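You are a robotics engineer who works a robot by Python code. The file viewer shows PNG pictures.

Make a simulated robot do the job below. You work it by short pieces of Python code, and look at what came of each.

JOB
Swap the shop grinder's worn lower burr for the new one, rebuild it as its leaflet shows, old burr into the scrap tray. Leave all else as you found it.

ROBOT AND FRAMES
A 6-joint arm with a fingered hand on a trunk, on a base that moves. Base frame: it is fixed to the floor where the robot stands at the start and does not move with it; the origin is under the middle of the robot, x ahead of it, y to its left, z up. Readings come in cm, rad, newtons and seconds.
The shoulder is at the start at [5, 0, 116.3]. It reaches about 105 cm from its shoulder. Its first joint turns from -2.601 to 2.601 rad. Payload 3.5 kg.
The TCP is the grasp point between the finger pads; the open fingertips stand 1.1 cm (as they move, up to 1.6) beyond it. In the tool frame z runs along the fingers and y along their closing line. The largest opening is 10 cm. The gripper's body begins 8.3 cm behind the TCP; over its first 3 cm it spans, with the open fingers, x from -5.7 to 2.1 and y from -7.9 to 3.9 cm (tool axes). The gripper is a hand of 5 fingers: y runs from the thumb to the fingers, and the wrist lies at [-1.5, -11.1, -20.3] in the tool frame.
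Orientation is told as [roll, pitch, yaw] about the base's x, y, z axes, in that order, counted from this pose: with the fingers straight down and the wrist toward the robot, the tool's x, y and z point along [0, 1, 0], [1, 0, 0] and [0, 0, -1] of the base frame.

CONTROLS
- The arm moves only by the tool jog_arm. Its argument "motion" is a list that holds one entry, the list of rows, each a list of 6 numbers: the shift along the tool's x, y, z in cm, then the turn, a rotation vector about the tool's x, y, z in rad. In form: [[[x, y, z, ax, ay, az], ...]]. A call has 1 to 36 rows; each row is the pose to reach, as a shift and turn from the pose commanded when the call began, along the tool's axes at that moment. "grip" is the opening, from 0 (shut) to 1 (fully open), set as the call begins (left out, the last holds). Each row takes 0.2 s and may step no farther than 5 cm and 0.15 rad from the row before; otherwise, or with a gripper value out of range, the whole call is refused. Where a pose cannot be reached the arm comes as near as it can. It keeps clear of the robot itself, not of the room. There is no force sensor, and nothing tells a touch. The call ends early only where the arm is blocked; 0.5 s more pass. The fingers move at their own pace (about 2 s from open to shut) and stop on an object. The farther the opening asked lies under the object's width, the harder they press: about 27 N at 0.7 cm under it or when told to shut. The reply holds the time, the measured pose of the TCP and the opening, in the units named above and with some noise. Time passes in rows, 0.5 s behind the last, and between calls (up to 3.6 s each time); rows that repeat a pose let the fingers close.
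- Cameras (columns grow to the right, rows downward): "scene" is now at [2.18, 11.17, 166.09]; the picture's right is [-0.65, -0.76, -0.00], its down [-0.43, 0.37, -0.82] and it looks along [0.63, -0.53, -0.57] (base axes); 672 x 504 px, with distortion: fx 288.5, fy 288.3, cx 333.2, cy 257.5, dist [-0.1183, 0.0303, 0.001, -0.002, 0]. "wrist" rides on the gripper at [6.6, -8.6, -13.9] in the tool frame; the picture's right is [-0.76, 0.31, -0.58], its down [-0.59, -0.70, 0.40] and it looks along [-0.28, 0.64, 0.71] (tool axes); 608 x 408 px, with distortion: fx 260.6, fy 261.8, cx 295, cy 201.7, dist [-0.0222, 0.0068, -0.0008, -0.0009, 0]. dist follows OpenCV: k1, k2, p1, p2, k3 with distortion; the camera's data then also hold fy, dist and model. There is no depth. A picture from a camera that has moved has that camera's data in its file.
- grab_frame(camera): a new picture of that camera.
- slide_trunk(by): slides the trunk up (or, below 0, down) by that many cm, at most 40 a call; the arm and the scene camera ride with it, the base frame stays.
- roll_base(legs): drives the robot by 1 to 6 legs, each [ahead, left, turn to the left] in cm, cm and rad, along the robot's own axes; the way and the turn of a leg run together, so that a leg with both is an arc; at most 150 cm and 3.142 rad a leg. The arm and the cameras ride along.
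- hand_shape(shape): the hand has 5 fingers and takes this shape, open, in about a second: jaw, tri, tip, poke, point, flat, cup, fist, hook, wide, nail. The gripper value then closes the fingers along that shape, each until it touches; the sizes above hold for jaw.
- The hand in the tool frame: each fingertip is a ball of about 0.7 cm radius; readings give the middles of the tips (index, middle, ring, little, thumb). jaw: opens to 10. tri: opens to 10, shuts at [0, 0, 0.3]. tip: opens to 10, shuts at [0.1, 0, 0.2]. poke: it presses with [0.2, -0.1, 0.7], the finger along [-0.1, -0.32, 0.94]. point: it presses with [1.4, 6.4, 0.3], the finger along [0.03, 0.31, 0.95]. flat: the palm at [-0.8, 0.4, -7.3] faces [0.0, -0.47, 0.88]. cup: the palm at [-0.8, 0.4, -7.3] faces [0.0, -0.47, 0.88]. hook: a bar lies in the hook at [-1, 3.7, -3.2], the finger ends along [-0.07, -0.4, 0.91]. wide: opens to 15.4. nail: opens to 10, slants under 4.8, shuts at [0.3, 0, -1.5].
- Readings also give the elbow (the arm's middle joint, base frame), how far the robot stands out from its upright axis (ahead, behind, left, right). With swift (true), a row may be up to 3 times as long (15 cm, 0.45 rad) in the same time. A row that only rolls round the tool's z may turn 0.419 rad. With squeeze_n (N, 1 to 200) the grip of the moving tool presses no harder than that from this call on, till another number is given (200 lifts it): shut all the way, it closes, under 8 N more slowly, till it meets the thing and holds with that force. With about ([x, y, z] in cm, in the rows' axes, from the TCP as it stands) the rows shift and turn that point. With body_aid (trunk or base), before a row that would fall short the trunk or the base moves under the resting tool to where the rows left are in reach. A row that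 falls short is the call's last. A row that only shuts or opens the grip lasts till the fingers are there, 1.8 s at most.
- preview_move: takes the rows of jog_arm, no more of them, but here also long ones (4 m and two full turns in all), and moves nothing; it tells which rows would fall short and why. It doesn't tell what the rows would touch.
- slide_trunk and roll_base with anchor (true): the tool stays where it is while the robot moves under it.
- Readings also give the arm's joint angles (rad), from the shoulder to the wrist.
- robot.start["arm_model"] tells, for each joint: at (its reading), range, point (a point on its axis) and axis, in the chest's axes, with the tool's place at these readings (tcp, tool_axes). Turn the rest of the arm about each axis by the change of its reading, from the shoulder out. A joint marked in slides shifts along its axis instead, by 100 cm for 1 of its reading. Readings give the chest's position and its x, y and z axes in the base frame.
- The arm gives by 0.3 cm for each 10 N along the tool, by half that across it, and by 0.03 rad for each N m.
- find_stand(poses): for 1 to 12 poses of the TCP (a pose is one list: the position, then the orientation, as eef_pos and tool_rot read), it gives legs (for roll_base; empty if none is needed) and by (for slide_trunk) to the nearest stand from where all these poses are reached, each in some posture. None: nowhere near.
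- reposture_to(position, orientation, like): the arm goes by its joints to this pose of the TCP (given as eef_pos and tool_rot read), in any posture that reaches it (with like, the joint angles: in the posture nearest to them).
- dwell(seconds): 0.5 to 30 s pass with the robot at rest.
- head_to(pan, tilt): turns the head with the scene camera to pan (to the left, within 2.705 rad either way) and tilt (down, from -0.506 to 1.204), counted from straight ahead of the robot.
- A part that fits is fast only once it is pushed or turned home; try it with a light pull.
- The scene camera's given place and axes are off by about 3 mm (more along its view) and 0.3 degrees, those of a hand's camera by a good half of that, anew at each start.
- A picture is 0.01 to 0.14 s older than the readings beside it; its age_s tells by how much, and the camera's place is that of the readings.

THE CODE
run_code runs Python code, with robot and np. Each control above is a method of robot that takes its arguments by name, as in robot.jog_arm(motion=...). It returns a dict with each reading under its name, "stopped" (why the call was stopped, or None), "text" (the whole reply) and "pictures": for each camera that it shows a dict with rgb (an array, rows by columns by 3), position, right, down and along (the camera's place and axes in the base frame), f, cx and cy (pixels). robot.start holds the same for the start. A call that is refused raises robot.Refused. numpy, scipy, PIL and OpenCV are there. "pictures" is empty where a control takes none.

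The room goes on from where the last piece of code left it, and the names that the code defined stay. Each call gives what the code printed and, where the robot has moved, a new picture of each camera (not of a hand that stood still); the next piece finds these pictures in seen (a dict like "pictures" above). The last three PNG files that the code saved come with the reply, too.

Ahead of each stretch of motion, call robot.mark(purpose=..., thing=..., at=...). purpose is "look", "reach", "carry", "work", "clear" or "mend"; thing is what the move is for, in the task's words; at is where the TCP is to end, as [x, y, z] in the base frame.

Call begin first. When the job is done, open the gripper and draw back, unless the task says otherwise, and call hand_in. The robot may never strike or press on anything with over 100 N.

Request:
begin()

```text
The code runs in /workdir/runs/start0.
t: 0.0
eef_pos: [22.35, -57.8, 98.09]
tool_rot: [0.0, 0.0, 0.0]
finger_gap: 9.98
shape: jaw
fingertips: [[0.62, 5.37, 0.05], [-1.02, 5.72, 0.37], [-2.76, 5.64, -0.01], [-4.31, 5.34, -2.15], [-0.05, -5.84, 0.31]]
joint angles: [1.466, 1.607, 0.0, 0.115, 0.642, -1.538, -1.464]
elbow: [10.36, -49.25, 118.28]
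trunk travel left (down, up): [-65.8, 5.2]
robot x, y, heading: [0.1, 0.04, 0.001]
stands out: [31.0, 31.0, 31.0, 64.0]
chest position: [-0.03, -0.05, 116.23]
chest axes: [[1.0, 0.0, 0.0004], [0.0, 1.0, 0.0008], [-0.0004, -0.0008, 1.0]]
head pan, tilt: [-0.702, 0.602]
at 0 s; pictures: scene, wrist
```

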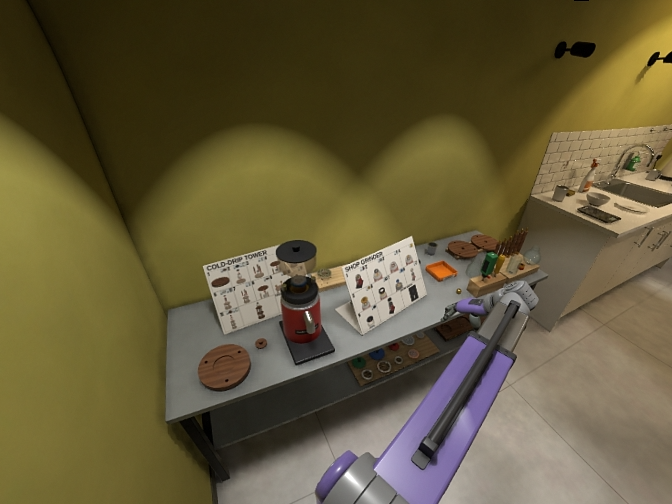

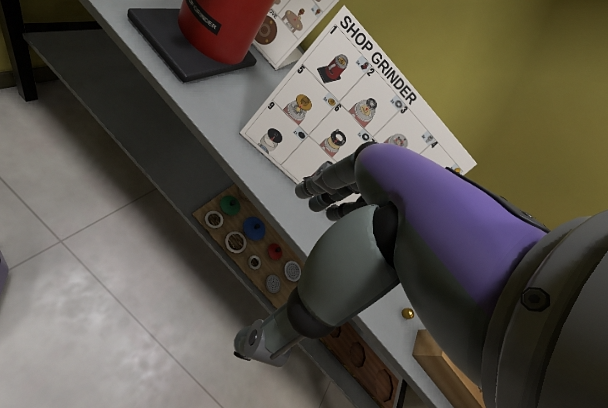

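```python
from PIL import Image
import cv2, json
s=robot.start
for k,v in s.items():
    if k not in('pictures','text'): print(k,v)
for c,p in s['pictures'].items():
    print(c,{k:v for k,v in p.items() if k!='rgb'})
def save(p,name,box=None,sc=3):
    im=Image.fromarray(p['rgb'] if isinstance(p,dict) else p)
    if box: im=im.crop(box)
    im=im.resize((int(im.width*sc),int(im.height*sc)),Image.BICUBIC); im.save(name)
save(s['pictures']['scene'],'a.png',(160,210,440,420),5)
save(s['pictures']['scene'],'b.png',(330,200,570,400),5)
save(s['pictures']['wrist'],'c.png',(170,0,490,220),4)
```

```text
stopped None
t 0.0
eef_pos [22.35, -57.8, 98.09]
tool_rot [0.0, 0.0, 0.0]
finger_gap 9.98
shape jaw
fingertips [[0.62, 5.37, 0.05], [-1.02, 5.72, 0.37], [-2.76, 5.64, -0.01], [-4.31, 5.34, -2.15], [-0.05, -5.84, 0.31]]
joint angles [1.466, 1.607, 0.0, 0.115, 0.642, -1.538, -1.464]
elbow [10.36, -49.25, 118.28]
trunk travel left (down, up) [-65.8, 5.2]
robot x, y, heading [0.1, 0.04, 0.001]
stands out [31.0, 31.0, 31.0, 64.0]
chest position [-0.03, -0.05, 116.23]
chest axes [[1.0, 0.0, 0.0004], [0.0, 1.0, 0.0008], [-0.0004, -0.0008, 1.0]]
head pan, tilt [-0.702, 0.602]
arm_model {'at': [1.46573, 1.60797, 0.0, 0.11572, 0.64176, -1.53729, -1.46433], 'range': [[-2.56563, 2.56563], [0.66323, 2.40855], [0.0, 0.0], [0.0, 0.33161], [-2.86234, 2.86234], [-2.00713, 2.00713], [-3.00197, 3.00197]], 'point': [[5.04, 0.08, -12.97], [5.04, 0.09, 0.03], [8.82, -35.69, 1.39], [10.24, -49.18, 1.91], [10.24, -49.18, 1.91], [11.29, -59.11, 2.28], [15.2, -59.12, -2.91]], 'axis': [[-0.0004, -0.0008, -1.0], [-0.9945, -0.105, 0.0005], [0.0, 0.0, 0.0], [0.1049, -0.9938, 0.0378], [0.1049, -0.9938, 0.0378], [-0.7945, -0.1066, -0.5978], [0.6013, -0.0007, -0.799]], 'slides': [False, False, False, True, False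, False, False], 'tcp': [22.4, -57.63, -18.02], 'tool_axes': [[0.0001, 1.0, -0.0008], [1.0, -0.0001, -0.0007], [-0.0007, -0.0008, -1.0]]}
scene {'position': array([  2.18,  11.17, 166.09]), 'right': array([-0.646 , -0.7634, -0.0008]), 'down': array([-0.4316,  0.3661, -0.8244]), 'along': array([ 0.6296, -0.5322, -0.566 ]), 'f': 288.5, 'cx': 333.2, 'cy': 257.5, 'fy': 288.3, 'dist': array([-0.1183,  0.0303,  0.001 , -0.002 ,  0.    ]), 'model': 'radial', 'age_s': 0.03}
wrist {'position': array([ 13.91, -51.42, 112.11]), 'right': array([ 0.3065, -0.7572,  0.5769]), 'down': array([-0.7026, -0.5888, -0.3995]), 'along': array([ 0.6422, -0.2829, -0.7125]), 'f': 260.6, 'cx': 295.0, 'cy': 201.7, 'fy': 261.8, 'dist': array([-0.0222,  0.0068, -0.0008, -0.0009,  0.    ]), 'model': 'radial', 'age_s': 0.033}
at 0 s; pictures: a.png, b.png, c.png
```

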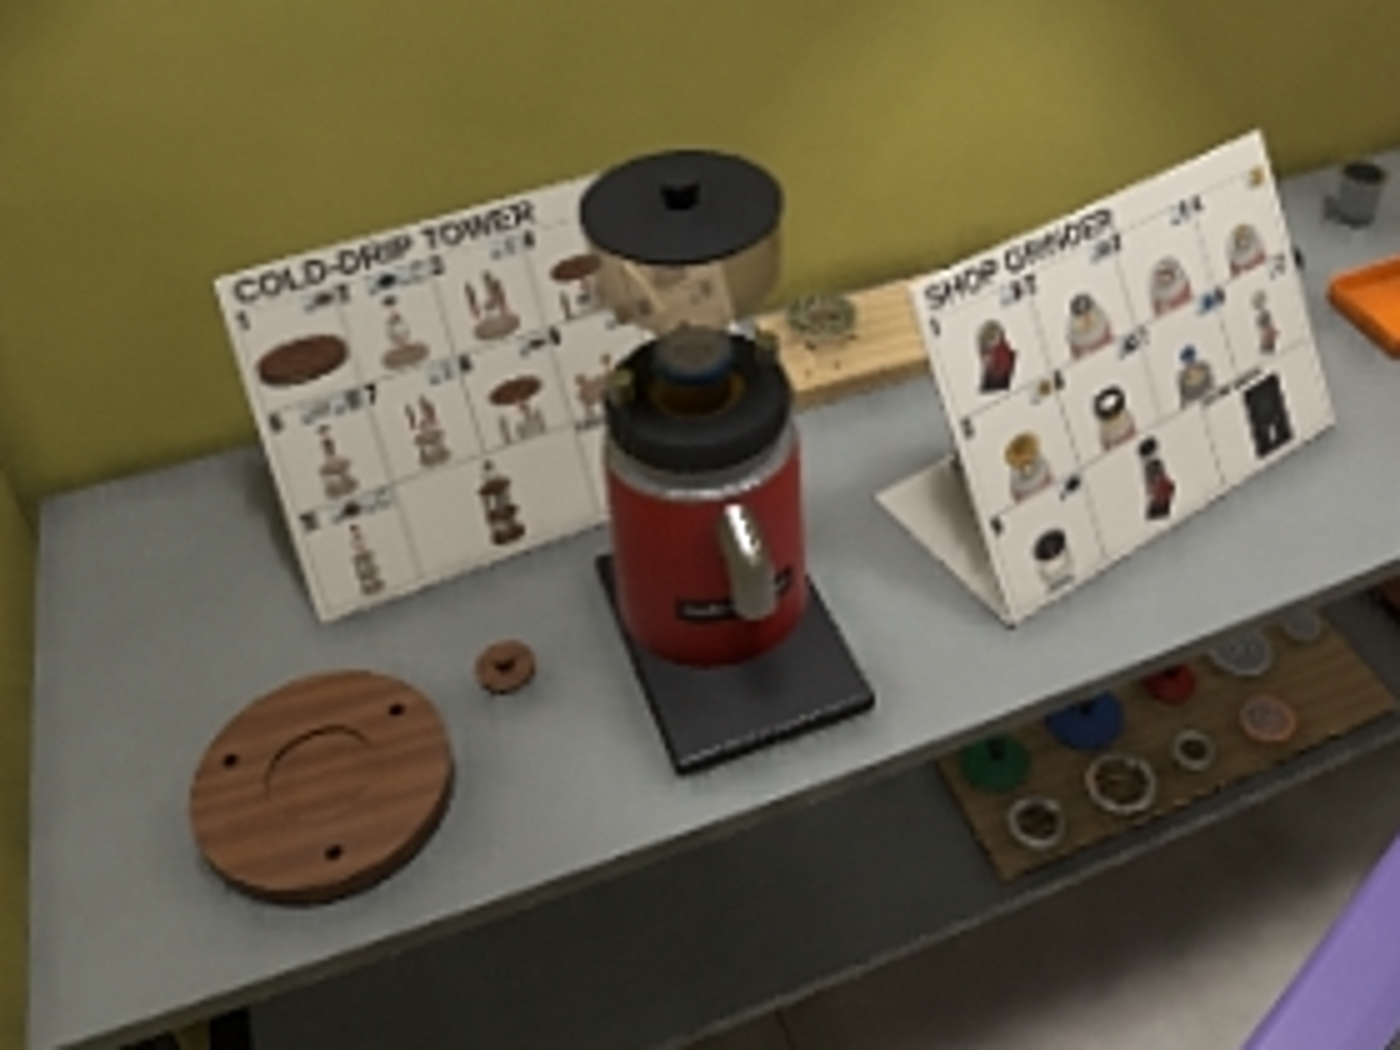

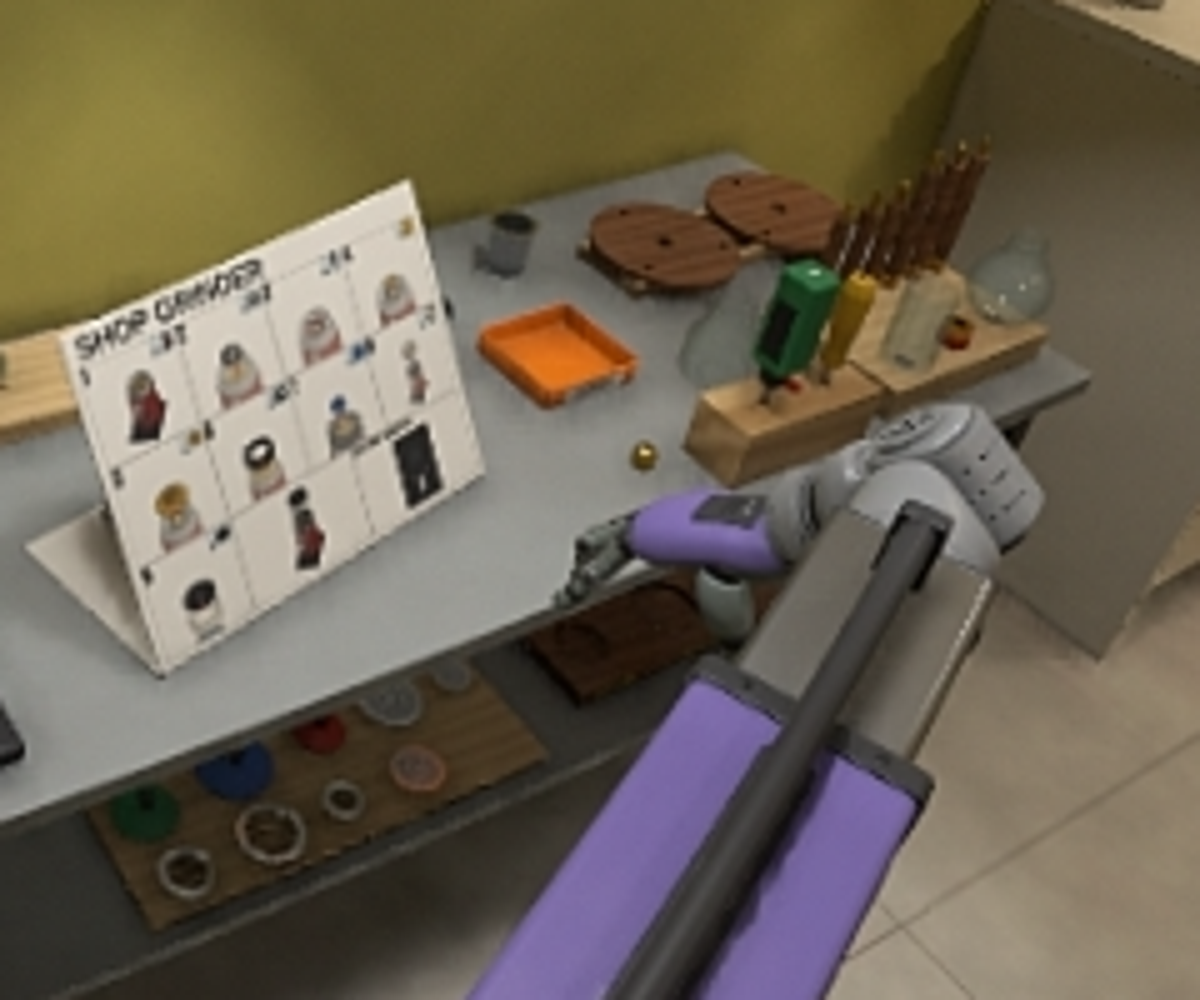

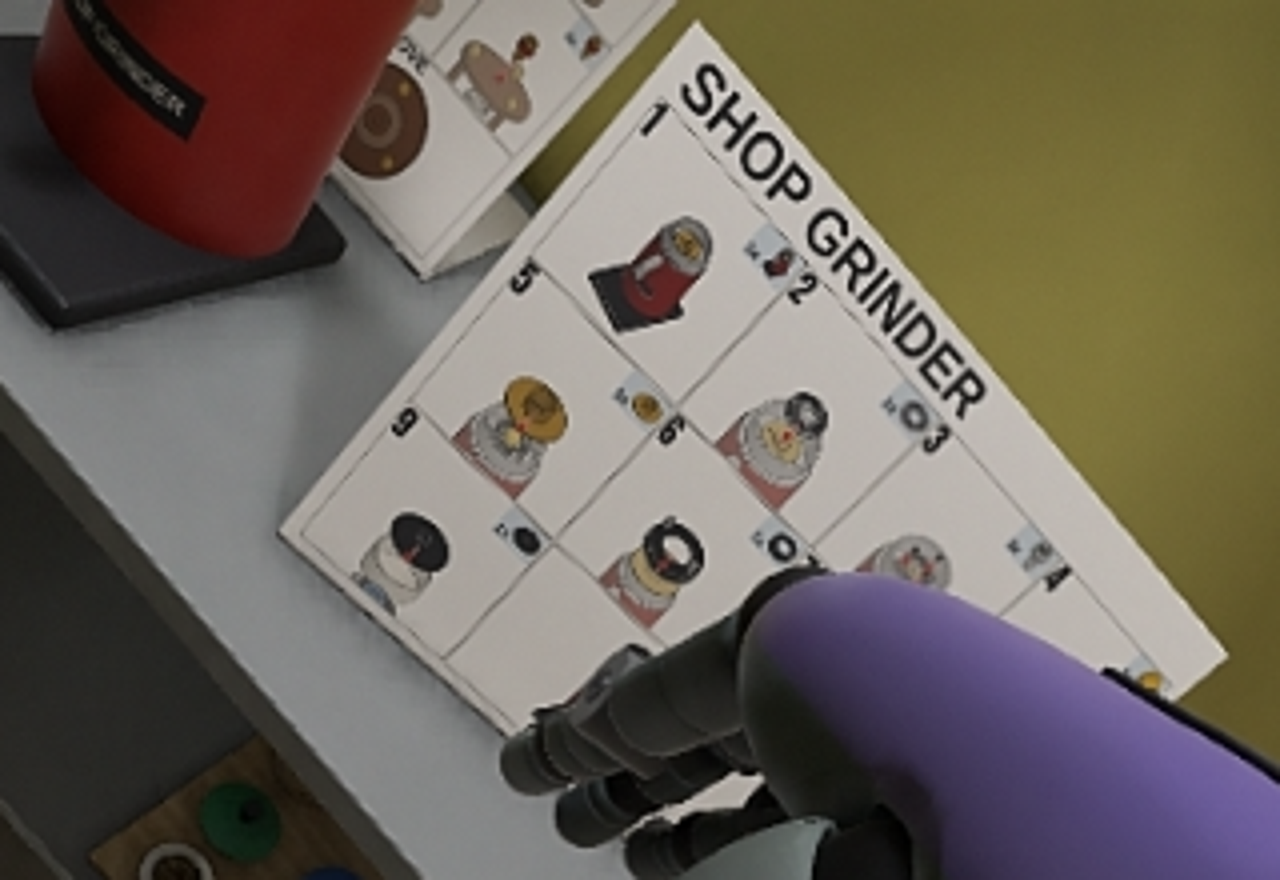

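```python
from scipy.spatial.transform import Rotation as Rot
np.set_printoptions(precision=2,suppress=True,linewidth=150)
def Kmat(p): return np.array([[p['f'],0,p['cx']],[0,p.get('fy',p['f']),p['cy']],[0,0,1.]])
def Rc(p):
    M=np.stack([p['right'],p['down'],p['along']],1); u,_,vt=np.linalg.svd(M); return u@vt
def ray(p,uv):
    x=cv2.undistortPointsIter(np.array([[uv]],float),Kmat(p),np.array(p['dist'],float),None,None,(3,50,1e-9))[0,0]
    d=Rc(p)@np.array([x[0],x[1],1]); return np.array(p['position'],float),d/np.linalg.norm(d)
def proj(p,X):
    X=np.atleast_2d(np.array(X,float)); Y=(X-p['position'])@Rc(p)
    uv,_=cv2.projectPoints(Y,np.zeros(3),np.zeros(3),Kmat(p),np.array(p['dist'],float)); return uv[:,0,:].squeeze()
def onz(p,uv,z):
    o,d=ray(p,uv); return o+d*(z-o[2])/d[2]
def tri(*obs):
    A=np.zeros((3,3));b=np.zeros(3);R=[]
    for p,uv in obs:
        o,d=ray(p,uv);M=np.eye(3)-np.outer(d,d);A+=M;b+=M@o;R.append((o,M))
    X=np.linalg.solve(A,b); return X,[round(float(np.linalg.norm(M@(X-o))),2) for o,M in R]
S0=s['pictures']['scene'];W0=s['pictures']['wrist']
def A(x,y): return (160+x/5-.5,210+y/5-.5)
def B(x,y): return (330+x/5-.5,200+y/5-.5)
def C(x,y): return (170+x/4-.5,y/4-.5)
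print('TL',tri((S0,A(910,282)),(W0,C(696,20))))
print('TR',tri((S0,A(1258,129)),(W0,C(1228,655))))
print('BL',tri((S0,A(1012,626)),(W0,C(278,533))))
print('base FR',tri((S0,A(874,700)),(W0,C(55,315))))
print('green',tri((S0,A(995,757)),(W0,C(245,815))))
print('ball',tri((S0,B(645,455)),(W0,(408,313))))
def avg(cam,n=8):
    ps=[robot.grab_frame(camera=cam) for i in range(n)]
    ps=[q['pictures'][cam] if 'pictures' in q else q for q in ps]
    p=dict(ps[-1]); p['rgb']=np.mean([q['rgb'].astype(float) for q in ps],0).round().astype(np.uint8)
    for k in('position','right','down','along'): p[k]=np.mean([q[k] for q in ps],0)
    return p
r=robot.grab_frame(camera='scene'); print({k:v for k,v in r.items() if k!='pictures'})
```

```text
TL (array([ 70.31, -50.58,  98.64]), [0.29, 0.29])
TR (array([ 67.83, -92.4 ,  98.35]), [0.13, 0.13])
BL (array([ 55.46, -49.5 ,  72.23]), [0.02, 0.02])
base FR (array([ 56.4 , -35.23,  73.38]), [0.12, 0.12])
green (array([ 65.92, -60.64,  32.88]), [0.02, 0.02])
ball (array([  42.55, -103.86,   74.06]), [0.11, 0.11])
{'stopped': None, 'text': 'taken', 'taken': ''}
at 0 s; pictures: none, as the robot has not moved
```

```python
print(r['pictures'].keys())
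S1=avg('scene',12);W1=avg('wrist',12)
for n,uv in dict(benchFL=A(28,1050),benchBL=A(40,497),front1=A(700,815),front2=A(1400,560),benchFR=B(1090,375),benchBR=B(735,150),tray=B(560,360),wood=A(320,800),knob=A(505,670),baseFL=A(680,775),baseBL=A(598,570),boardA=A(790,408),block=B(730,485),cup=B(505,270),leafBR=B(485,470),leafback=A(875,497),cdBL=A(322,622)).items():
    print(n,onz(S1,uv,72))
print('burr',onz(S1,A(822,317),75))
def rect(p,o,u,v,w,h,sc=25):
    U,V=np.meshgrid(np.arange(int(w*sc))/sc,np.arange(int(h*sc))/sc)
    X=o+U[...,None]*u+V[...,None]*v
    uv=proj(p,X.reshape(-1,3)).reshape(*U.shape,2).astype(np.float32)
    return cv2.remap(p['rgb'],uv[...,0],uv[...,1],cv2.INTER_CUBIC)
TL=np.array([70.31,-50.58,98.64]);TR=np.array([67.83,-92.4,98.35]);BL=np.array([55.46,-49.5,72.23])
u=(TR-TL)/np.linalg.norm(TR-TL);v=(BL-TL)/np.linalg.norm(BL-TL)
Image.fromarray(rect(S1,TL,u,v,42,30.5,30)).save('a.png')
Image.fromarray(rect(W1,TL,u,v,42,30.5,30)).save('b.png')
save(S1,'c.png',(260,230,360,370),8)
```

```text
dict_keys(['scene'])
benchFL [70.63 25.73 72.  ]
benchBL [124.72  10.    72.  ]
front1 [ 57.62 -19.41  72.  ]
front2 [ 38.12 -80.9   72.  ]
benchFR [  15.56 -158.96   72.  ]
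benchBR [  68.57 -175.95   72.  ]
tray [  58.16 -113.82   72.  ]
wood [76.7   2.13 72.  ]
knob [ 78.79 -14.9   72.  ]
baseFL [ 61.45 -20.25  72.  ]
baseBL [ 83.31 -26.57  72.  ]
boardA [ 89.49 -52.47  72.  ]
block [  35.28 -109.06   72.  ]
cup [  72.5  -124.38   72.  ]
leafBR [ 53.05 -92.18  72.  ]
leafback [ 74.64 -50.84  72.  ]
cdBL [93.14 -5.21 72.  ]
burr [ 95.86 -61.71  75.  ]
at 0 s; pictures: a.png, b.png, c.png
```

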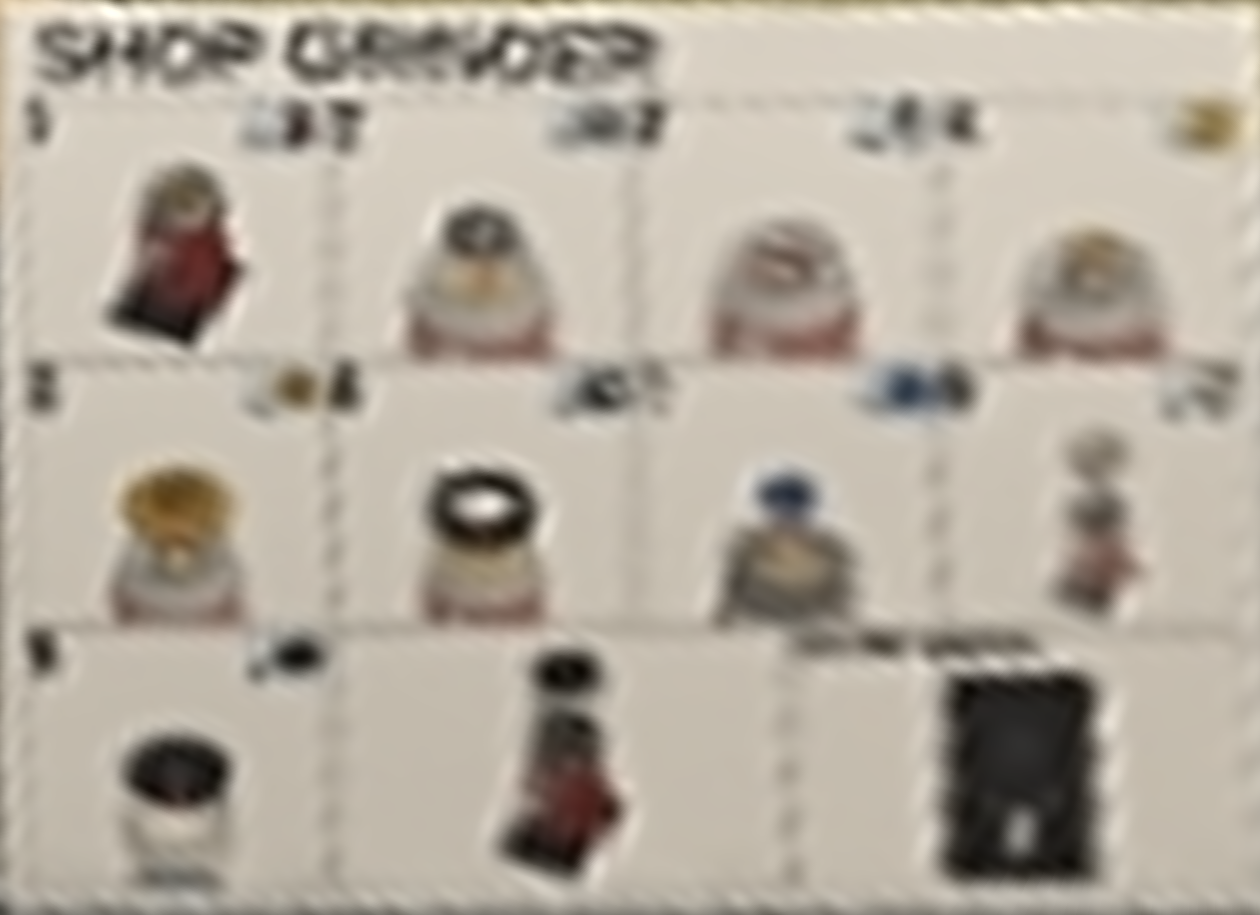

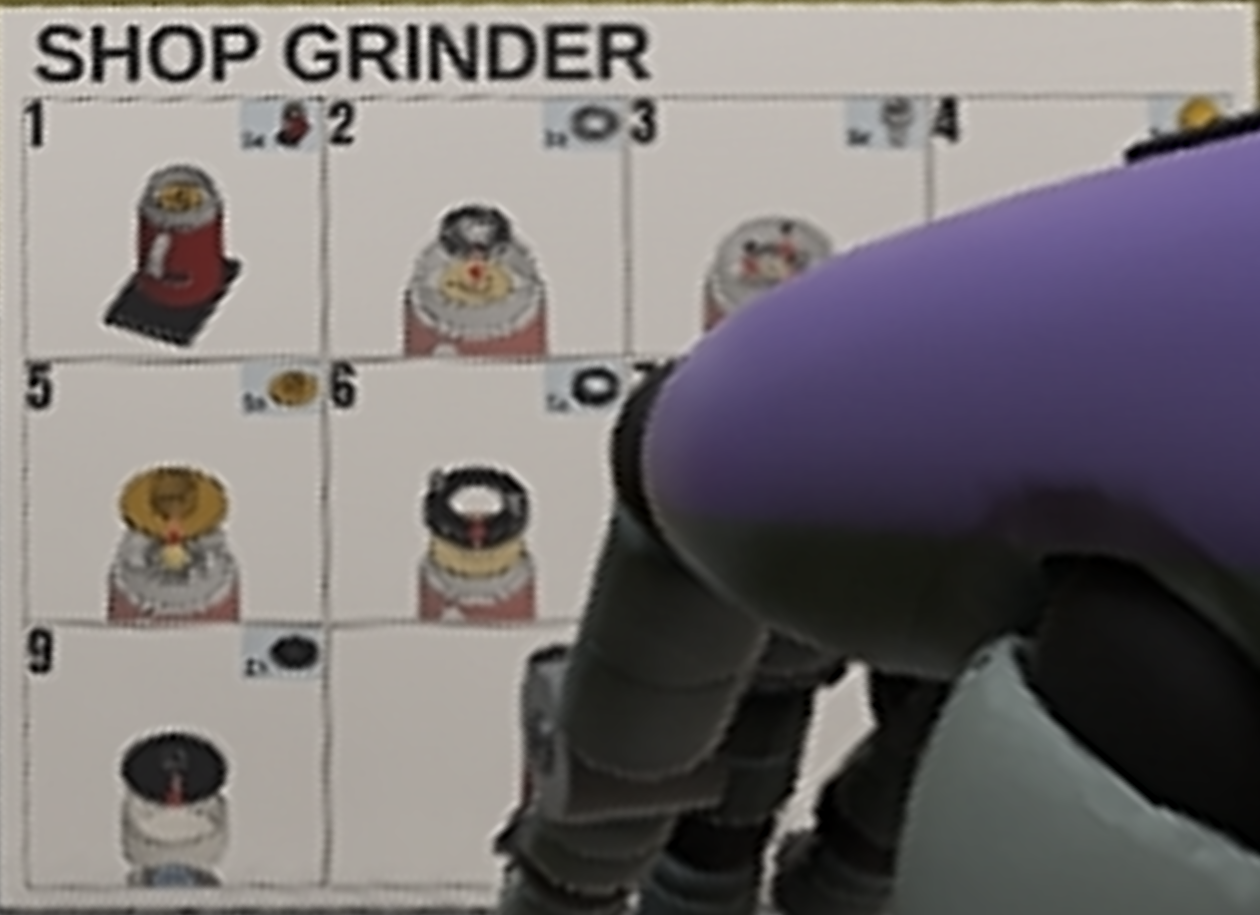

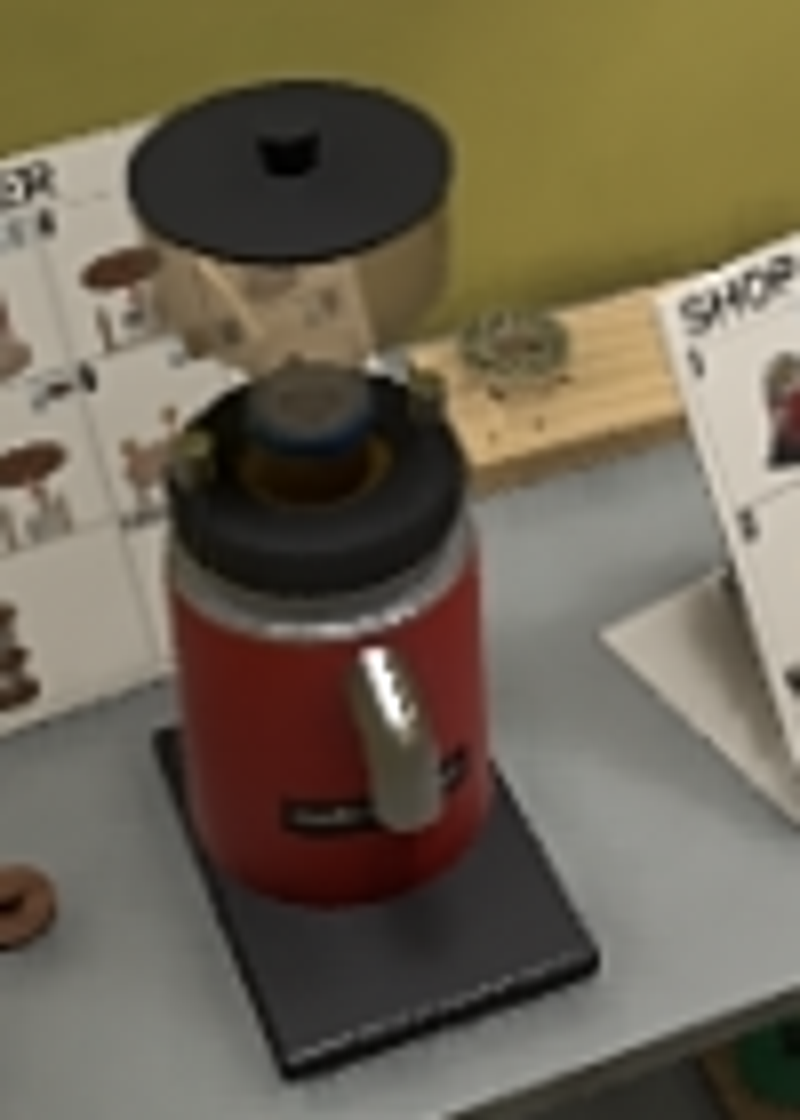

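```python
def show(r):
    print({k:r[k] for k in ('stopped','t','eef_pos','tool_rot','finger_gap','joint angles','robot x, y, heading','chest position') if k in r})
robot.mark(purpose='reach',thing='shop grinder',at=[10,-105,98])
r=robot.roll_base(legs=[[11.0,-42.0,-0.29]]); show(r)
r=robot.head_to(pan=0.0,tilt=0.85); show(r); last=r
```

```text
{'stopped': None, 't': 2.6, 'eef_pos': [11.56, -103.12, 98.24], 'tool_rot': [0.002, 0.002, -0.27], 'finger_gap': 9.98, 'joint angles': [1.466, 1.609, 0.0, 0.115, 0.642, -1.539, -1.464], 'robot x, y, heading': [5.0, -41.64, -0.276], 'chest position': [5.06, -41.62, 116.17]}
{'stopped': None, 't': 4.1, 'eef_pos': [11.41, -103.2, 98.2], 'tool_rot': [0.002, 0.002, -0.27], 'finger_gap': 9.98, 'joint angles': [1.466, 1.607, 0.0, 0.115, 0.642, -1.538, -1.464], 'robot x, y, heading': [5.0, -41.61, -0.276], 'chest position': [5.05, -41.62, 116.17]}
at 4 s; pictures: scene, wrist
```

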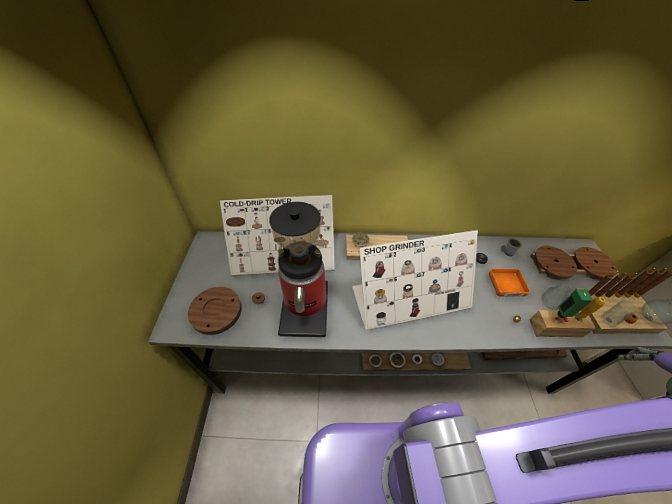

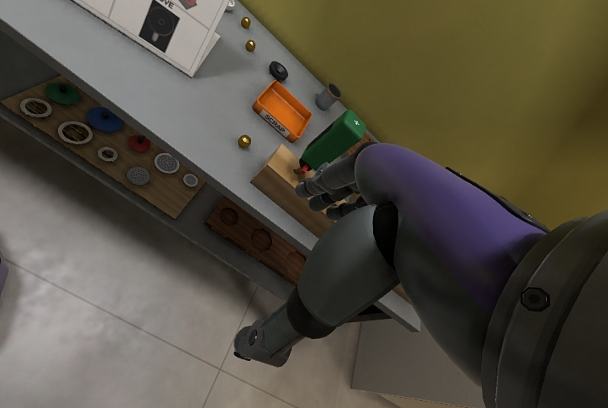

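```python
S2=avg('scene',10);W2=avg('wrist',10)
print({k:v for k,v in S2.items() if k!='rgb'})
save(S2,'a.png',(240,190,420,350),7)
save(S2,'b.png',(460,220,672,350),6)
save(W2,'c.png',(130,0,390,230),5)
```

```text
{'position': array([ 12.86, -26.13, 164.01]), 'right': array([-0.27, -0.96, -0.  ]), 'down': array([-0.72,  0.2 , -0.66]), 'along': array([ 0.64, -0.18, -0.75]), 'f': 288.5, 'cx': 333.2, 'cy': 257.5, 'fy': 288.3, 'dist': array([-0.12,  0.03,  0.  , -0.  ,  0.  ]), 'model': 'radial', 'age_s': 0.043}
at 4 s; pictures: a.png, b.png, c.png
```

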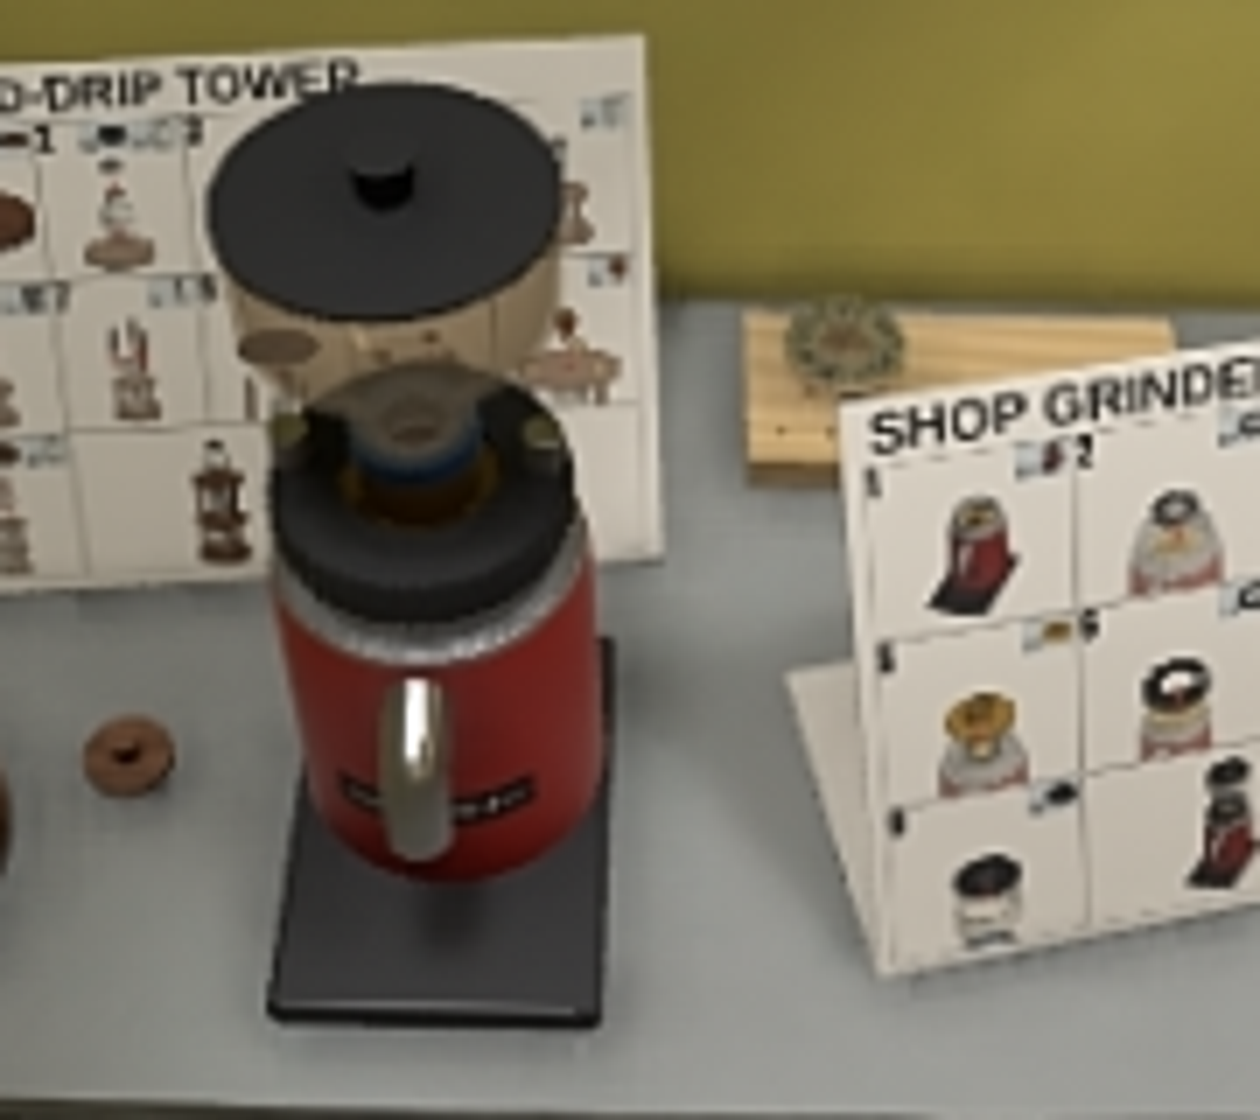

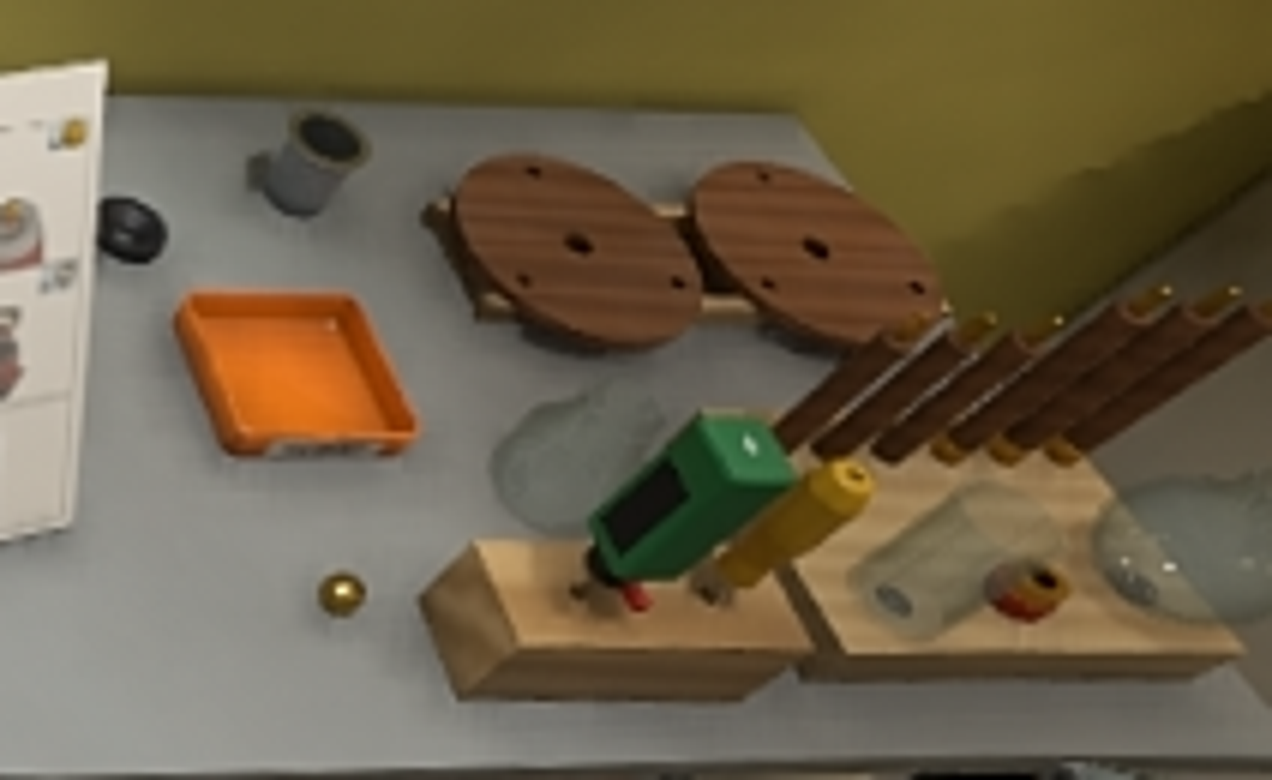

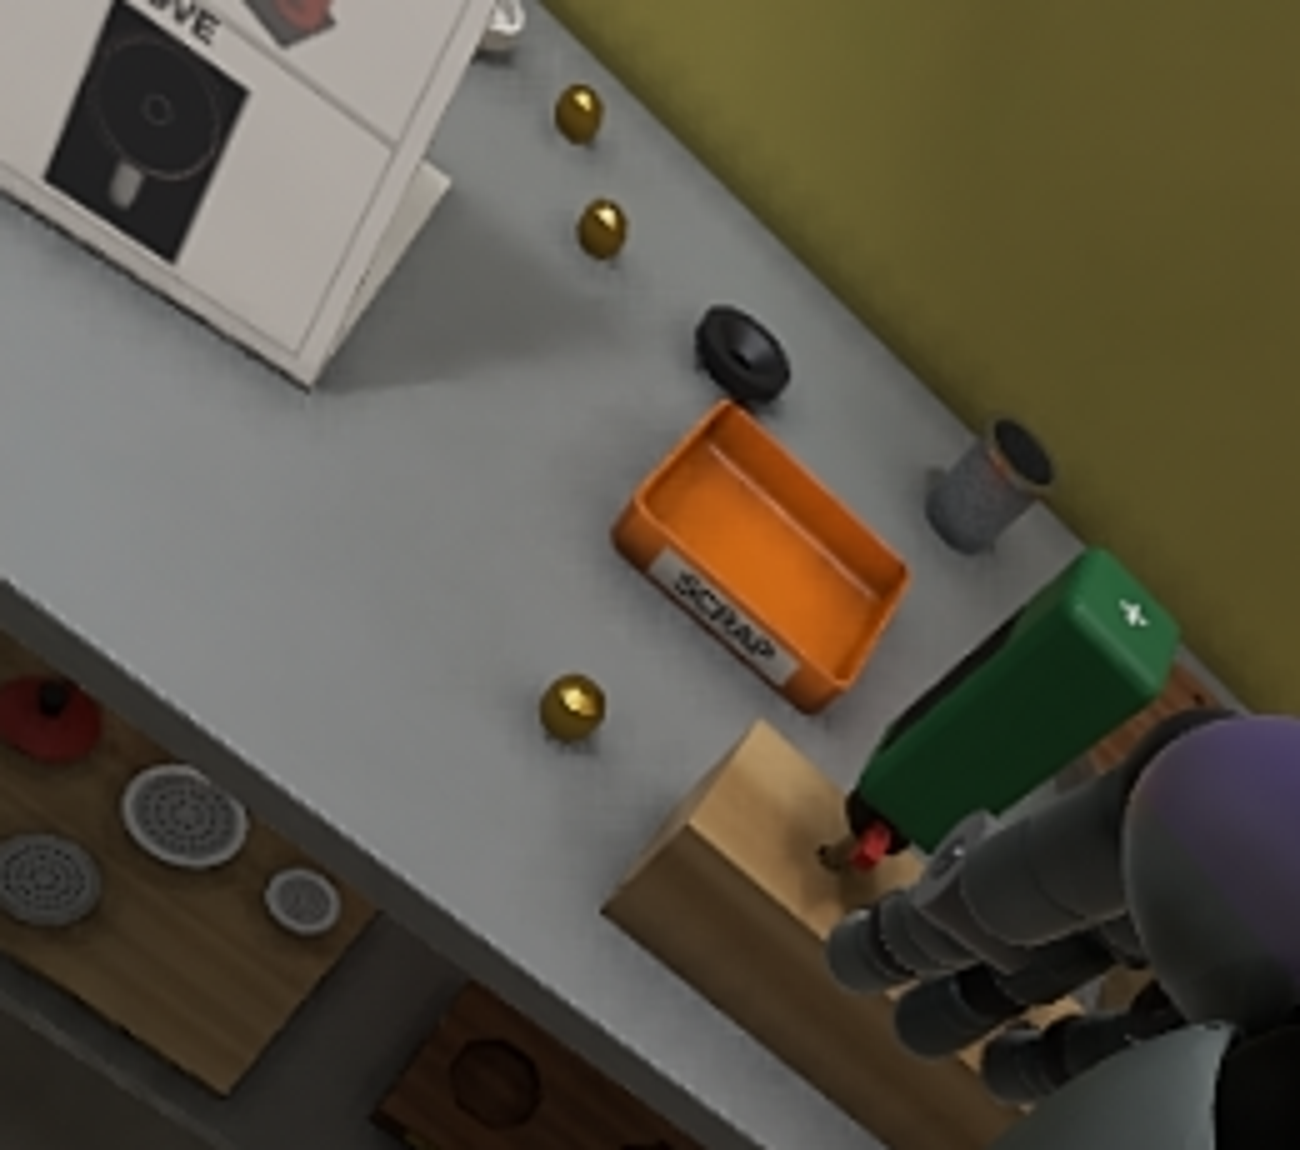

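```python
def crop(x0,y0,sc): return lambda x,y:(x0+x/sc-.5,y0+y/sc-.5)
c1=crop(260,230,8); c2=crop(240,190,7); c3=crop(460,220,6); c4=crop(130,0,5)
TH=-0.288
Rb=Rot.from_euler('z',TH).as_matrix()
def tob(X): return np.array(X)@Rb
def frb(X): return Rb@np.array(X,float)
def pr(n,t): print(n,t[0],'bench',tob(t[0]),t[1])
pr('knobtop',tri((S1,c1(288,130)),(S2,c2(381,158))))
pr('lidc',tri((S1,c1(290,171)),(S2,c2(386,202))))
pr('postL',tri((S1,c1(195,445)),(S2,c2(289,428))))
pr('postR',tri((S1,c1(428,385)),(S2,c2(542,430))))
pr('blue',tri((S1,c1(310,405)),(S2,c2(417,425))))
pr('burr',tri((S1,c1(514,342)),(S2,c2(846,340))))
pr('TL',tri((S1,c1(655,290)),(S2,c2(838,404))))
pr('baseFL',tri((S1,c1(283,1062)),(S2,c2(270,1008))))
pr('baseFR',tri((S1,c1(598,953)),(S2,c2(600,1012))))
pr('green top',tri((S2,c3(750,443)),(W2,c4(1132,612))))
pr('green top',tri((S2,c3(750,443)),(W2,c4(1132,612)),(S1,B(810,272))))
pr('green hole',tri((S2,c3(578,592)),(W2,c4(828,855))))
pr('red',tri((S2,c3(640,600)),(W2,c4(868,855))))
pr('yellow top',tri((S2,c3(852,478)),(S1,B(862,278))))
pr('blockFL',tri((S2,c3(518,650)),(W2,c4(688,822))))
pr('blockBL',tri((S2,c3(474,541)),(W2,c4(762,719))))
pr('blockFLb',tri((S2,c3(461,699)),(W2,c4(601,911))))
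pr('trayBL',tri((S2,c3(183,292)),(W2,c4(730,400))))
pr('trayFR',tri((S2,c3(418,434)),(W2,c4(840,688))))
pr('ball',tri((S2,c3(342,594)),(W2,c4(572,707))))
pr('leafBR',tri((S2,c3(74,528)),(W2,c4(313,387))))
for n,uv in dict(fl=(149,343),f2=c2(100,1098),f3=c2(1200,1103),f4=c3(100,768),bl=(196,231),boardFL=c2(748,485),boardBR=c2(1175,340),leafback=c2(785,672),cdBR=c2(663,557),woodknob=c2(128,760),wooddiscR=(241,308),baseBR=c2(615,650)).items(): print(n,tob(onz(S2,uv,72)))
print(tob(onz(W2,c4(450,183),72)))
```

```text
knobtop [ 72.51 -31.82 114.93] bench [ 78.56  -9.91 114.93] [0.01, 0.01]
lidc [ 72.51 -31.78 112.84] bench [ 78.55  -9.87 112.84] [0.08, 0.08]
postL [ 74.11 -26.5   99.72] bench [78.58 -4.36 99.72] [0.01, 0.01]
postR [ 70.88 -37.05  99.78] bench [ 78.49 -15.39  99.78] [0.1, 0.1]
blue [ 72.69 -31.86  99.99] bench [78.74 -9.9  99.99] [0.1, 0.1]
burr [ 94.52 -60.68  76.58] bench [107.87 -31.33  76.58] [0.13, 0.13]
TL [ 69.3  -49.88  99.78] bench [ 80.61 -28.14  99.78] [0.18, 0.18]
baseFL [ 60.77 -19.86  74.34] bench [63.9  -1.78 74.34] [0.14, 0.14]
baseFR [ 56.48 -35.3   73.93] bench [ 64.18 -17.8   73.93] [0.05, 0.05]
green top [  36.19 -114.4    94.55] bench [ 67.2  -99.41  94.55] [0.01, 0.01]
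green top [  36.43 -114.55   94.39] bench [ 67.47 -99.48  94.39] [0.2, 0.02, 0.2]
green hole [  36.29 -114.05   79.32] bench [ 67.19 -99.05  79.32] [0.1, 0.1]
red [  33.67 -113.48   83.  ] bench [ 64.52 -99.24  83.  ] [0.05, 0.05]
yellow top [  33.56 -121.33   92.23] bench [  66.64 -106.8    92.23] [0.15, 0.15]
blockFL [  34.62 -108.21   78.94] bench [ 63.93 -93.93  78.94] [0.33, 0.33]
blockBL [  41.3  -110.52   78.97] bench [ 70.99 -94.23  78.97] [0.16, 0.16]
blockFLb [  34.62 -108.32   72.36] bench [ 63.96 -94.03  72.36] [0.14, 0.14]
trayBL [  65.44 -107.96   74.74] bench [ 93.41 -84.93  74.74] [0.06, 0.06]
trayFR [  50.43 -116.31   74.96] bench [ 81.39 -97.19  74.96] [0.03, 0.03]
ball [  42.7  -104.85   73.23] bench [ 70.72 -88.41  73.23] [0.13, 0.13]
leafBR [ 52.28 -91.32  72.52] bench [ 76.07 -72.71  72.52] [0.19, 0.19]
fl [59.32 44.06 72.  ]
f2 [59.88  6.29 72.  ]
f3 [ 60.52 -46.95  72.  ]
f4 [ 60.12 -69.87  72.  ]
bl [116.03  45.54  72.  ]
boardFL [ 99.78 -25.42  72.  ]
boardBR [112.79 -53.4   72.  ]
leafback [ 85.95 -27.34  72.  ]
cdBR [ 94.1  -20.38  72.  ]
woodknob [79.35  8.46 72.  ]
wooddiscR [74.79 13.98 72.  ]
baseBR [ 87.31 -17.78  72.  ]
[ 95.03 -68.19  72.  ]
at 4 s; pictures: none, as the robot has not moved
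```

```python
from scipy.optimize import least_squares
from scipy.spatial.transform import Slerp
R0=np.array([[0,1,0],[1,0,0],[0,0,-1.]])
def RB(yaw=0,pitch=0,roll=0):
    # tool orientation in the BENCH frame; pitch/roll are about the yawed axes
    return Rot.from_euler('xyz',[roll,pitch,yaw]).as_matrix()@R0
def eul(R): return Rot.from_matrix(R@R0.T).as_euler('xyz')
def meas(r): return tob(r['eef_pos']),Rb.T@Rot.from_euler('xyz',r['tool_rot']).as_matrix()@R0
def benchpic(p):
    q=dict(p)
    for k in('position','right','down','along'): q[k]=tob(p[k])
    return q
def shot(cam,n=6): return benchpic(avg(cam,n))
AM=s['arm_model']
def fk(q,all=False):
    R=np.eye(3);t=np.zeros(3);pts=[]
    for i in range(7):
        ax=np.array(AM['axis'][i]);pt=np.array(AM['point'][i]);d=q[i]-AM['at'][i]
        pts.append(R@pt+t)
        if i==2: continue
        ax=ax/np.linalg.norm(ax)
        if AM['slides'][i]: t=t+R@ax*100*d
        else:
            Ri=Rot.from_rotvec(ax*d).as_matrix(); t=t+R@(pt-Ri@pt); R=R@Ri
    p=R@np.array(AM['tcp'])+t; Rt=R@np.array(AM['tool_axes']).T
    return (p,Rt,pts) if all else (p,Rt)
def chest(r=None):
    r=r or last
    return tob(r['chest position']),Rb.T@np.array(r['chest axes']).T
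IDX=[0,1,3,4,5,6]
def ik(p,R,q0=None,ch=None):
    c,Rch=ch or chest(); q0=np.array(last['joint angles'] if q0 is None else q0,float)
    pl=Rch.T@(np.array(p)-c);Rl=Rch.T@R
    def f(x):
        q=np.zeros(7);q[IDX]=x;a,b=fk(q)
        return np.r_[a-pl,20*Rot.from_matrix(b@Rl.T).as_rotvec()]
    o=least_squares(f,q0[IDX],method='lm'); q=np.zeros(7);q[IDX]=o.x
    rg=np.array(AM['range']); bad=[i for i in IDX if not rg[i,0]<=q[i]<=rg[i,1]]
    return q,bad
cmd=list(meas(last))
print(cmd[0],eul(cmd[1]),chest())
print(fk(last['joint angles'])[0]@chest()[1].T+chest()[0])
def path(wps,start=None,vs=4.0,ws=0.13):
    # wps: (p,R[,step]) in the bench frame -> list of poses
    p0,Ra=start or cmd; out=[]
    for w in wps:
        p1=np.array(w[0],float);R1=w[1] if w[1] is not None else Ra; st=w[2] if len(w)>2 else vs
        rv=Rot.from_matrix(R1@Ra.T).as_rotvec()
        n=max(1,int(np.ceil(np.linalg.norm(p1-p0)/st-1e-6)),int(np.ceil(np.linalg.norm(rv)/ws-1e-6)))
        for i in range(1,n+1): out.append((p0+(p1-p0)*i/n,Rot.from_rotvec(rv*i/n).as_matrix()@Ra))
        p0,Ra=p1,R1
    return out
def rows(P,start=None):
    p0,Ra=start or cmd
    return [[*map(float,Ra.T@(p-p0)),*map(float,Rot.from_matrix(Ra.T@R).as_rotvec())] for p,R in P]
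def check(P,ch=None,q=None,verbose=True):
    for i,(p,R) in enumerate(P):
        q,bad=ik(p,R,q,ch)
        if bad or (verbose and i==len(P)-1): print(i,'/',len(P),p,'q',q,'BAD' if bad else '',bad)
    return q
LOG=[]
def run(P,**kw):
    global last,cmd
    for i in range(0,len(P),36):
        Q=P[i:i+36]
        r=robot.jog_arm(motion=[rows(Q)],**kw); last=r
        cmd=[Q[-1][0].copy(),Q[-1][1].copy()]
        mp,mR=meas(r); LOG.append((cmd[0],cmd[1],mp,mR))
        print('t',r['t'],'stop',r['stopped'],'pos',mp,'err',mp-cmd[0],'rerr',(Rot.from_matrix(mR@cmd[1].T).as_rotvec()*1000).round(),'gap',r['finger_gap'],'q',r['joint angles'])
        if r['stopped']: print(r['text']); break
    return r
def go(*wps,vs=4.0,ws=0.13,**kw): return run(path(wps,vs=vs,ws=ws),**kw)
def mark(pu,th,at): robot.mark(purpose=pu,thing=th,at=[round(float(x),1) for x in frb(at)])
W2b=benchpic(W2); mp,mR=meas(last)
CAMP=mR.T@(W2b['position']-mp); CAMR=mR.T@Rc(W2b); print(CAMP,CAMR.T)
def vcam(p,R):
    q=dict(W2b); q['position']=np.array(p)+R@CAMP; M=R@CAMR; q['right'],q['down'],q['along']=M.T; return q
LF=np.array([[81.0,-28.3,99.2],[90.9,-69.3,99.2],[76.0,-72.7,72.4],[66.6,-31.7,72.4]])
print(tob(TL),tob(TR),tob(BL))
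for p,R in [([62,-66,96],RB(-0.1,-0.3)),([64,-66,97],RB(-0.2,-0.45)),([68,-68,95],RB(-0.3,-0.5)),([68,-66,97],RB(-0.3,-0.5,0.3))]:
    print(p,proj(vcam(p,R),LF).round().tolist(),vcam(p,R)['position'],ik(p,R))
```

```text
[ 40.25 -95.71  98.2 ] [0.   0.   0.02] (array([ 16.66, -38.47, 116.17]), array([[ 1.  , -0.02, -0.  ],
       [ 0.02,  1.  , -0.  ],
       [ 0.  ,  0.  ,  1.  ]]))
[ 40.14 -95.55  98.06]
[  6.56  -8.63 -13.71] [[-0.76  0.3  -0.58]
 [-0.59 -0.7   0.4 ]
 [-0.28  0.64  0.71]]
[ 81.78 -28.53  98.64] [ 91.28 -69.33  98.35] [ 67.24 -31.71  72.23]
[62, -66, 96] [[-150.0, -311.0], [331.0, 107.0], [235.0, 277.0], [-272.0, 149.0]] [ 50.42 -58.25 106.55] (array([ 0.88,  1.46,  0.  , -0.11,  0.83, -0.87, -1.12]), [3])
[64, -66, 97] [[-496.0, -508.0], [296.0, 124.0], [209.0, 310.0], [-1144.0, 252.0]] [ 51.84 -56.84 105.59] (array([ 0.84,  1.41,  0.  , -0.13,  1.  , -0.67, -1.21]), [3])
[68, -68, 95] [[-51265.0, -43210.0], [280.0, 108.0], [189.0, 329.0], [-314569.0, 29480.0]] [ 56.42 -57.55 102.89] (array([ 0.77,  1.34,  0.  , -0.1 ,  1.08, -0.47, -1.22]), [3])
[68, -66, 97] [[-397.0, -131.0], [294.0, 145.0], [248.0, 364.0], [-918.0, 590.0]] [ 54.53 -59.52 106.06] (array([ 0.86,  1.37,  0.  , -0.08,  1.22, -0.79, -1.18]), [3])
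at 4 s; pictures: none, as the robot has not moved
```

```python
mask=np.zeros((408,608),np.uint8)
cv2.fillPoly(mask,[np.array([(288,185),(360,138),(410,143),(550,222),(608,205),(608,408),(228,408),(228,330),(294,278),(294,200)])],1)
LTL=np.array([81.2,-28.3,99.2]);LTR=np.array([90.9,-69.3,99.2]);LBL=np.array([66.8,-31.7,72.4])
lu=(LTR-LTL)/42;lv=(LBL-LTL)/30.5
def visible(c,X):
    Y=(X-c['position'])@Rc(c)
    if (Y[:,2]<3).any(): return None
    uv=Y[:,:2]/Y[:,2:]*261+[295,201.7]
    if (uv<2).any() or (uv[:,0]>605).any() or (uv[:,1]>405).any(): return None
    if mask[uv[:,1].astype(int),uv[:,0].astype(int)].any(): return None
    return uv
G=np.array([LTL+lu*a+lv*b for a in np.linspace(12,41,5) for b in np.linspace(3,21,4)])
rng=np.random.default_rng(0);res=[]
sh=np.array([21.7,-38.4,116.2]);WR=np.array([-1.5,-11.1,-20.3])
for i in range(150000):
    p=rng.uniform([50,-90,88],[85,-40,120]);e=rng.uniform([-1.2,-1.0,-0.6],[0.8,0.3,0.6]);R=RB(*e)
    if np.linalg.norm(p+R@WR-sh)<49: continue
    n=np.cross(lu,lv);n=-n*np.sign(n[0])
    if (p-LTL)@n<12: continue
    uv=visible(vcam(p,R),G)
    if uv is None: continue
    U=uv.reshape(5,4,2); sc=min(np.linalg.norm(np.diff(U,axis=0),axis=2).min()/7.25,np.linalg.norm(np.diff(U,axis=1),axis=2).min()/6)
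    res.append((sc,p,e))
res.sort(key=lambda x:-x[0])
for sc,p,e in res[:12]: print(round(sc,2),p,e,ik(p,RB(*e)))
```

```text
8.34 [ 80.01 -65.94 108.02] [ 0.78 -0.22 -0.21] (array([ 0.69,  1.73,  0.  ,  0.11,  0.83, -1.42, -1.5 ]), [])
8.16 [ 73.72 -74.07  93.74] [ 0.26 -0.21  0.37] (array([ 0.9 ,  1.46,  0.  ,  0.15,  0.93, -1.45, -1.16]), [])
7.85 [ 70.94 -74.87  89.17] [ 0.13 -0.49  0.52] (array([ 1.01,  1.29,  0.  ,  0.14,  1.26, -1.45, -1.35]), [])
7.73 [ 72.75 -75.95  92.18] [ 0.22 -0.57  0.42] (array([ 1.  ,  1.33,  0.  ,  0.16,  1.3 , -1.48, -1.43]), [])
7.69 [ 77.48 -73.34 104.98] [ 0.55 -0.27  0.04] (array([ 0.83,  1.65,  0.  ,  0.15,  0.91, -1.49, -1.35]), [])
7.63 [ 70.02 -76.52  93.41] [ 0.15 -0.42  0.45] (array([ 1.02,  1.39,  0.  ,  0.13,  1.15, -1.47, -1.27]), [])
7.58 [ 70.7  -74.58  92.81] [0.05 0.04 0.55] (array([ 0.91,  1.47,  0.  ,  0.15,  0.79, -1.5 , -0.81]), [])
7.57 [ 74.6  -66.2  106.54] [ 0.53 -0.31 -0.17] (array([ 0.77,  1.69,  0.  ,  0.04,  0.89, -1.28, -1.4 ]), [])
7.53 [ 71.31 -81.8   90.  ] [ 0.18 -0.34  0.49] (array([ 1.03,  1.37,  0.  ,  0.21,  1.09, -1.53, -1.25]), [])
7.43 [ 71.99 -71.06 102.1 ] [ 0.73 -0.53 -0.29] (array([ 0.93,  1.52,  0.  ,  0.06,  1.2 , -1.4 , -1.82]), [])
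7.42 [ 73.69 -74.28 103.16] [ 0.3  -0.33  0.2 ] (array([ 0.91,  1.6 ,  0.  ,  0.12,  0.98, -1.43, -1.21]), [])
7.4 [ 77.73 -74.61 102.99] [ 0.41 -0.22  0.16] (array([ 0.83,  1.63,  0.  ,  0.16,  0.87, -1.48, -1.21]), [])
at 4 s; pictures: none, as the robot has not moved
```

```python
P=path([([77,-69,107],RB(0.58,-0.27,-0.08))]); check(P)
print(visible(vcam(*P[-1]),G) is not None)
mark('look','leaflet',P[-1][0]); run(P)
W3=shot('wrist',10)
Image.fromarray(rect(W3,LTL,lu,lv,42,30.5,36)).save('a.png')
```

```text
11 / 12 [ 77. -69. 107.] q [ 0.78  1.7   0.    0.1   0.87 -1.4  -1.37]  []
True
t 7.0 stop None pos [ 76.97 -68.82 107.02] err [-0.03  0.18  0.02] rerr [-1.  2.  3.] gap 9.98 q [0.778, 1.7, 0.0, 0.098, 0.873, -1.408, -1.374]
at 7 s; pictures: scene, wrist, a.png
```

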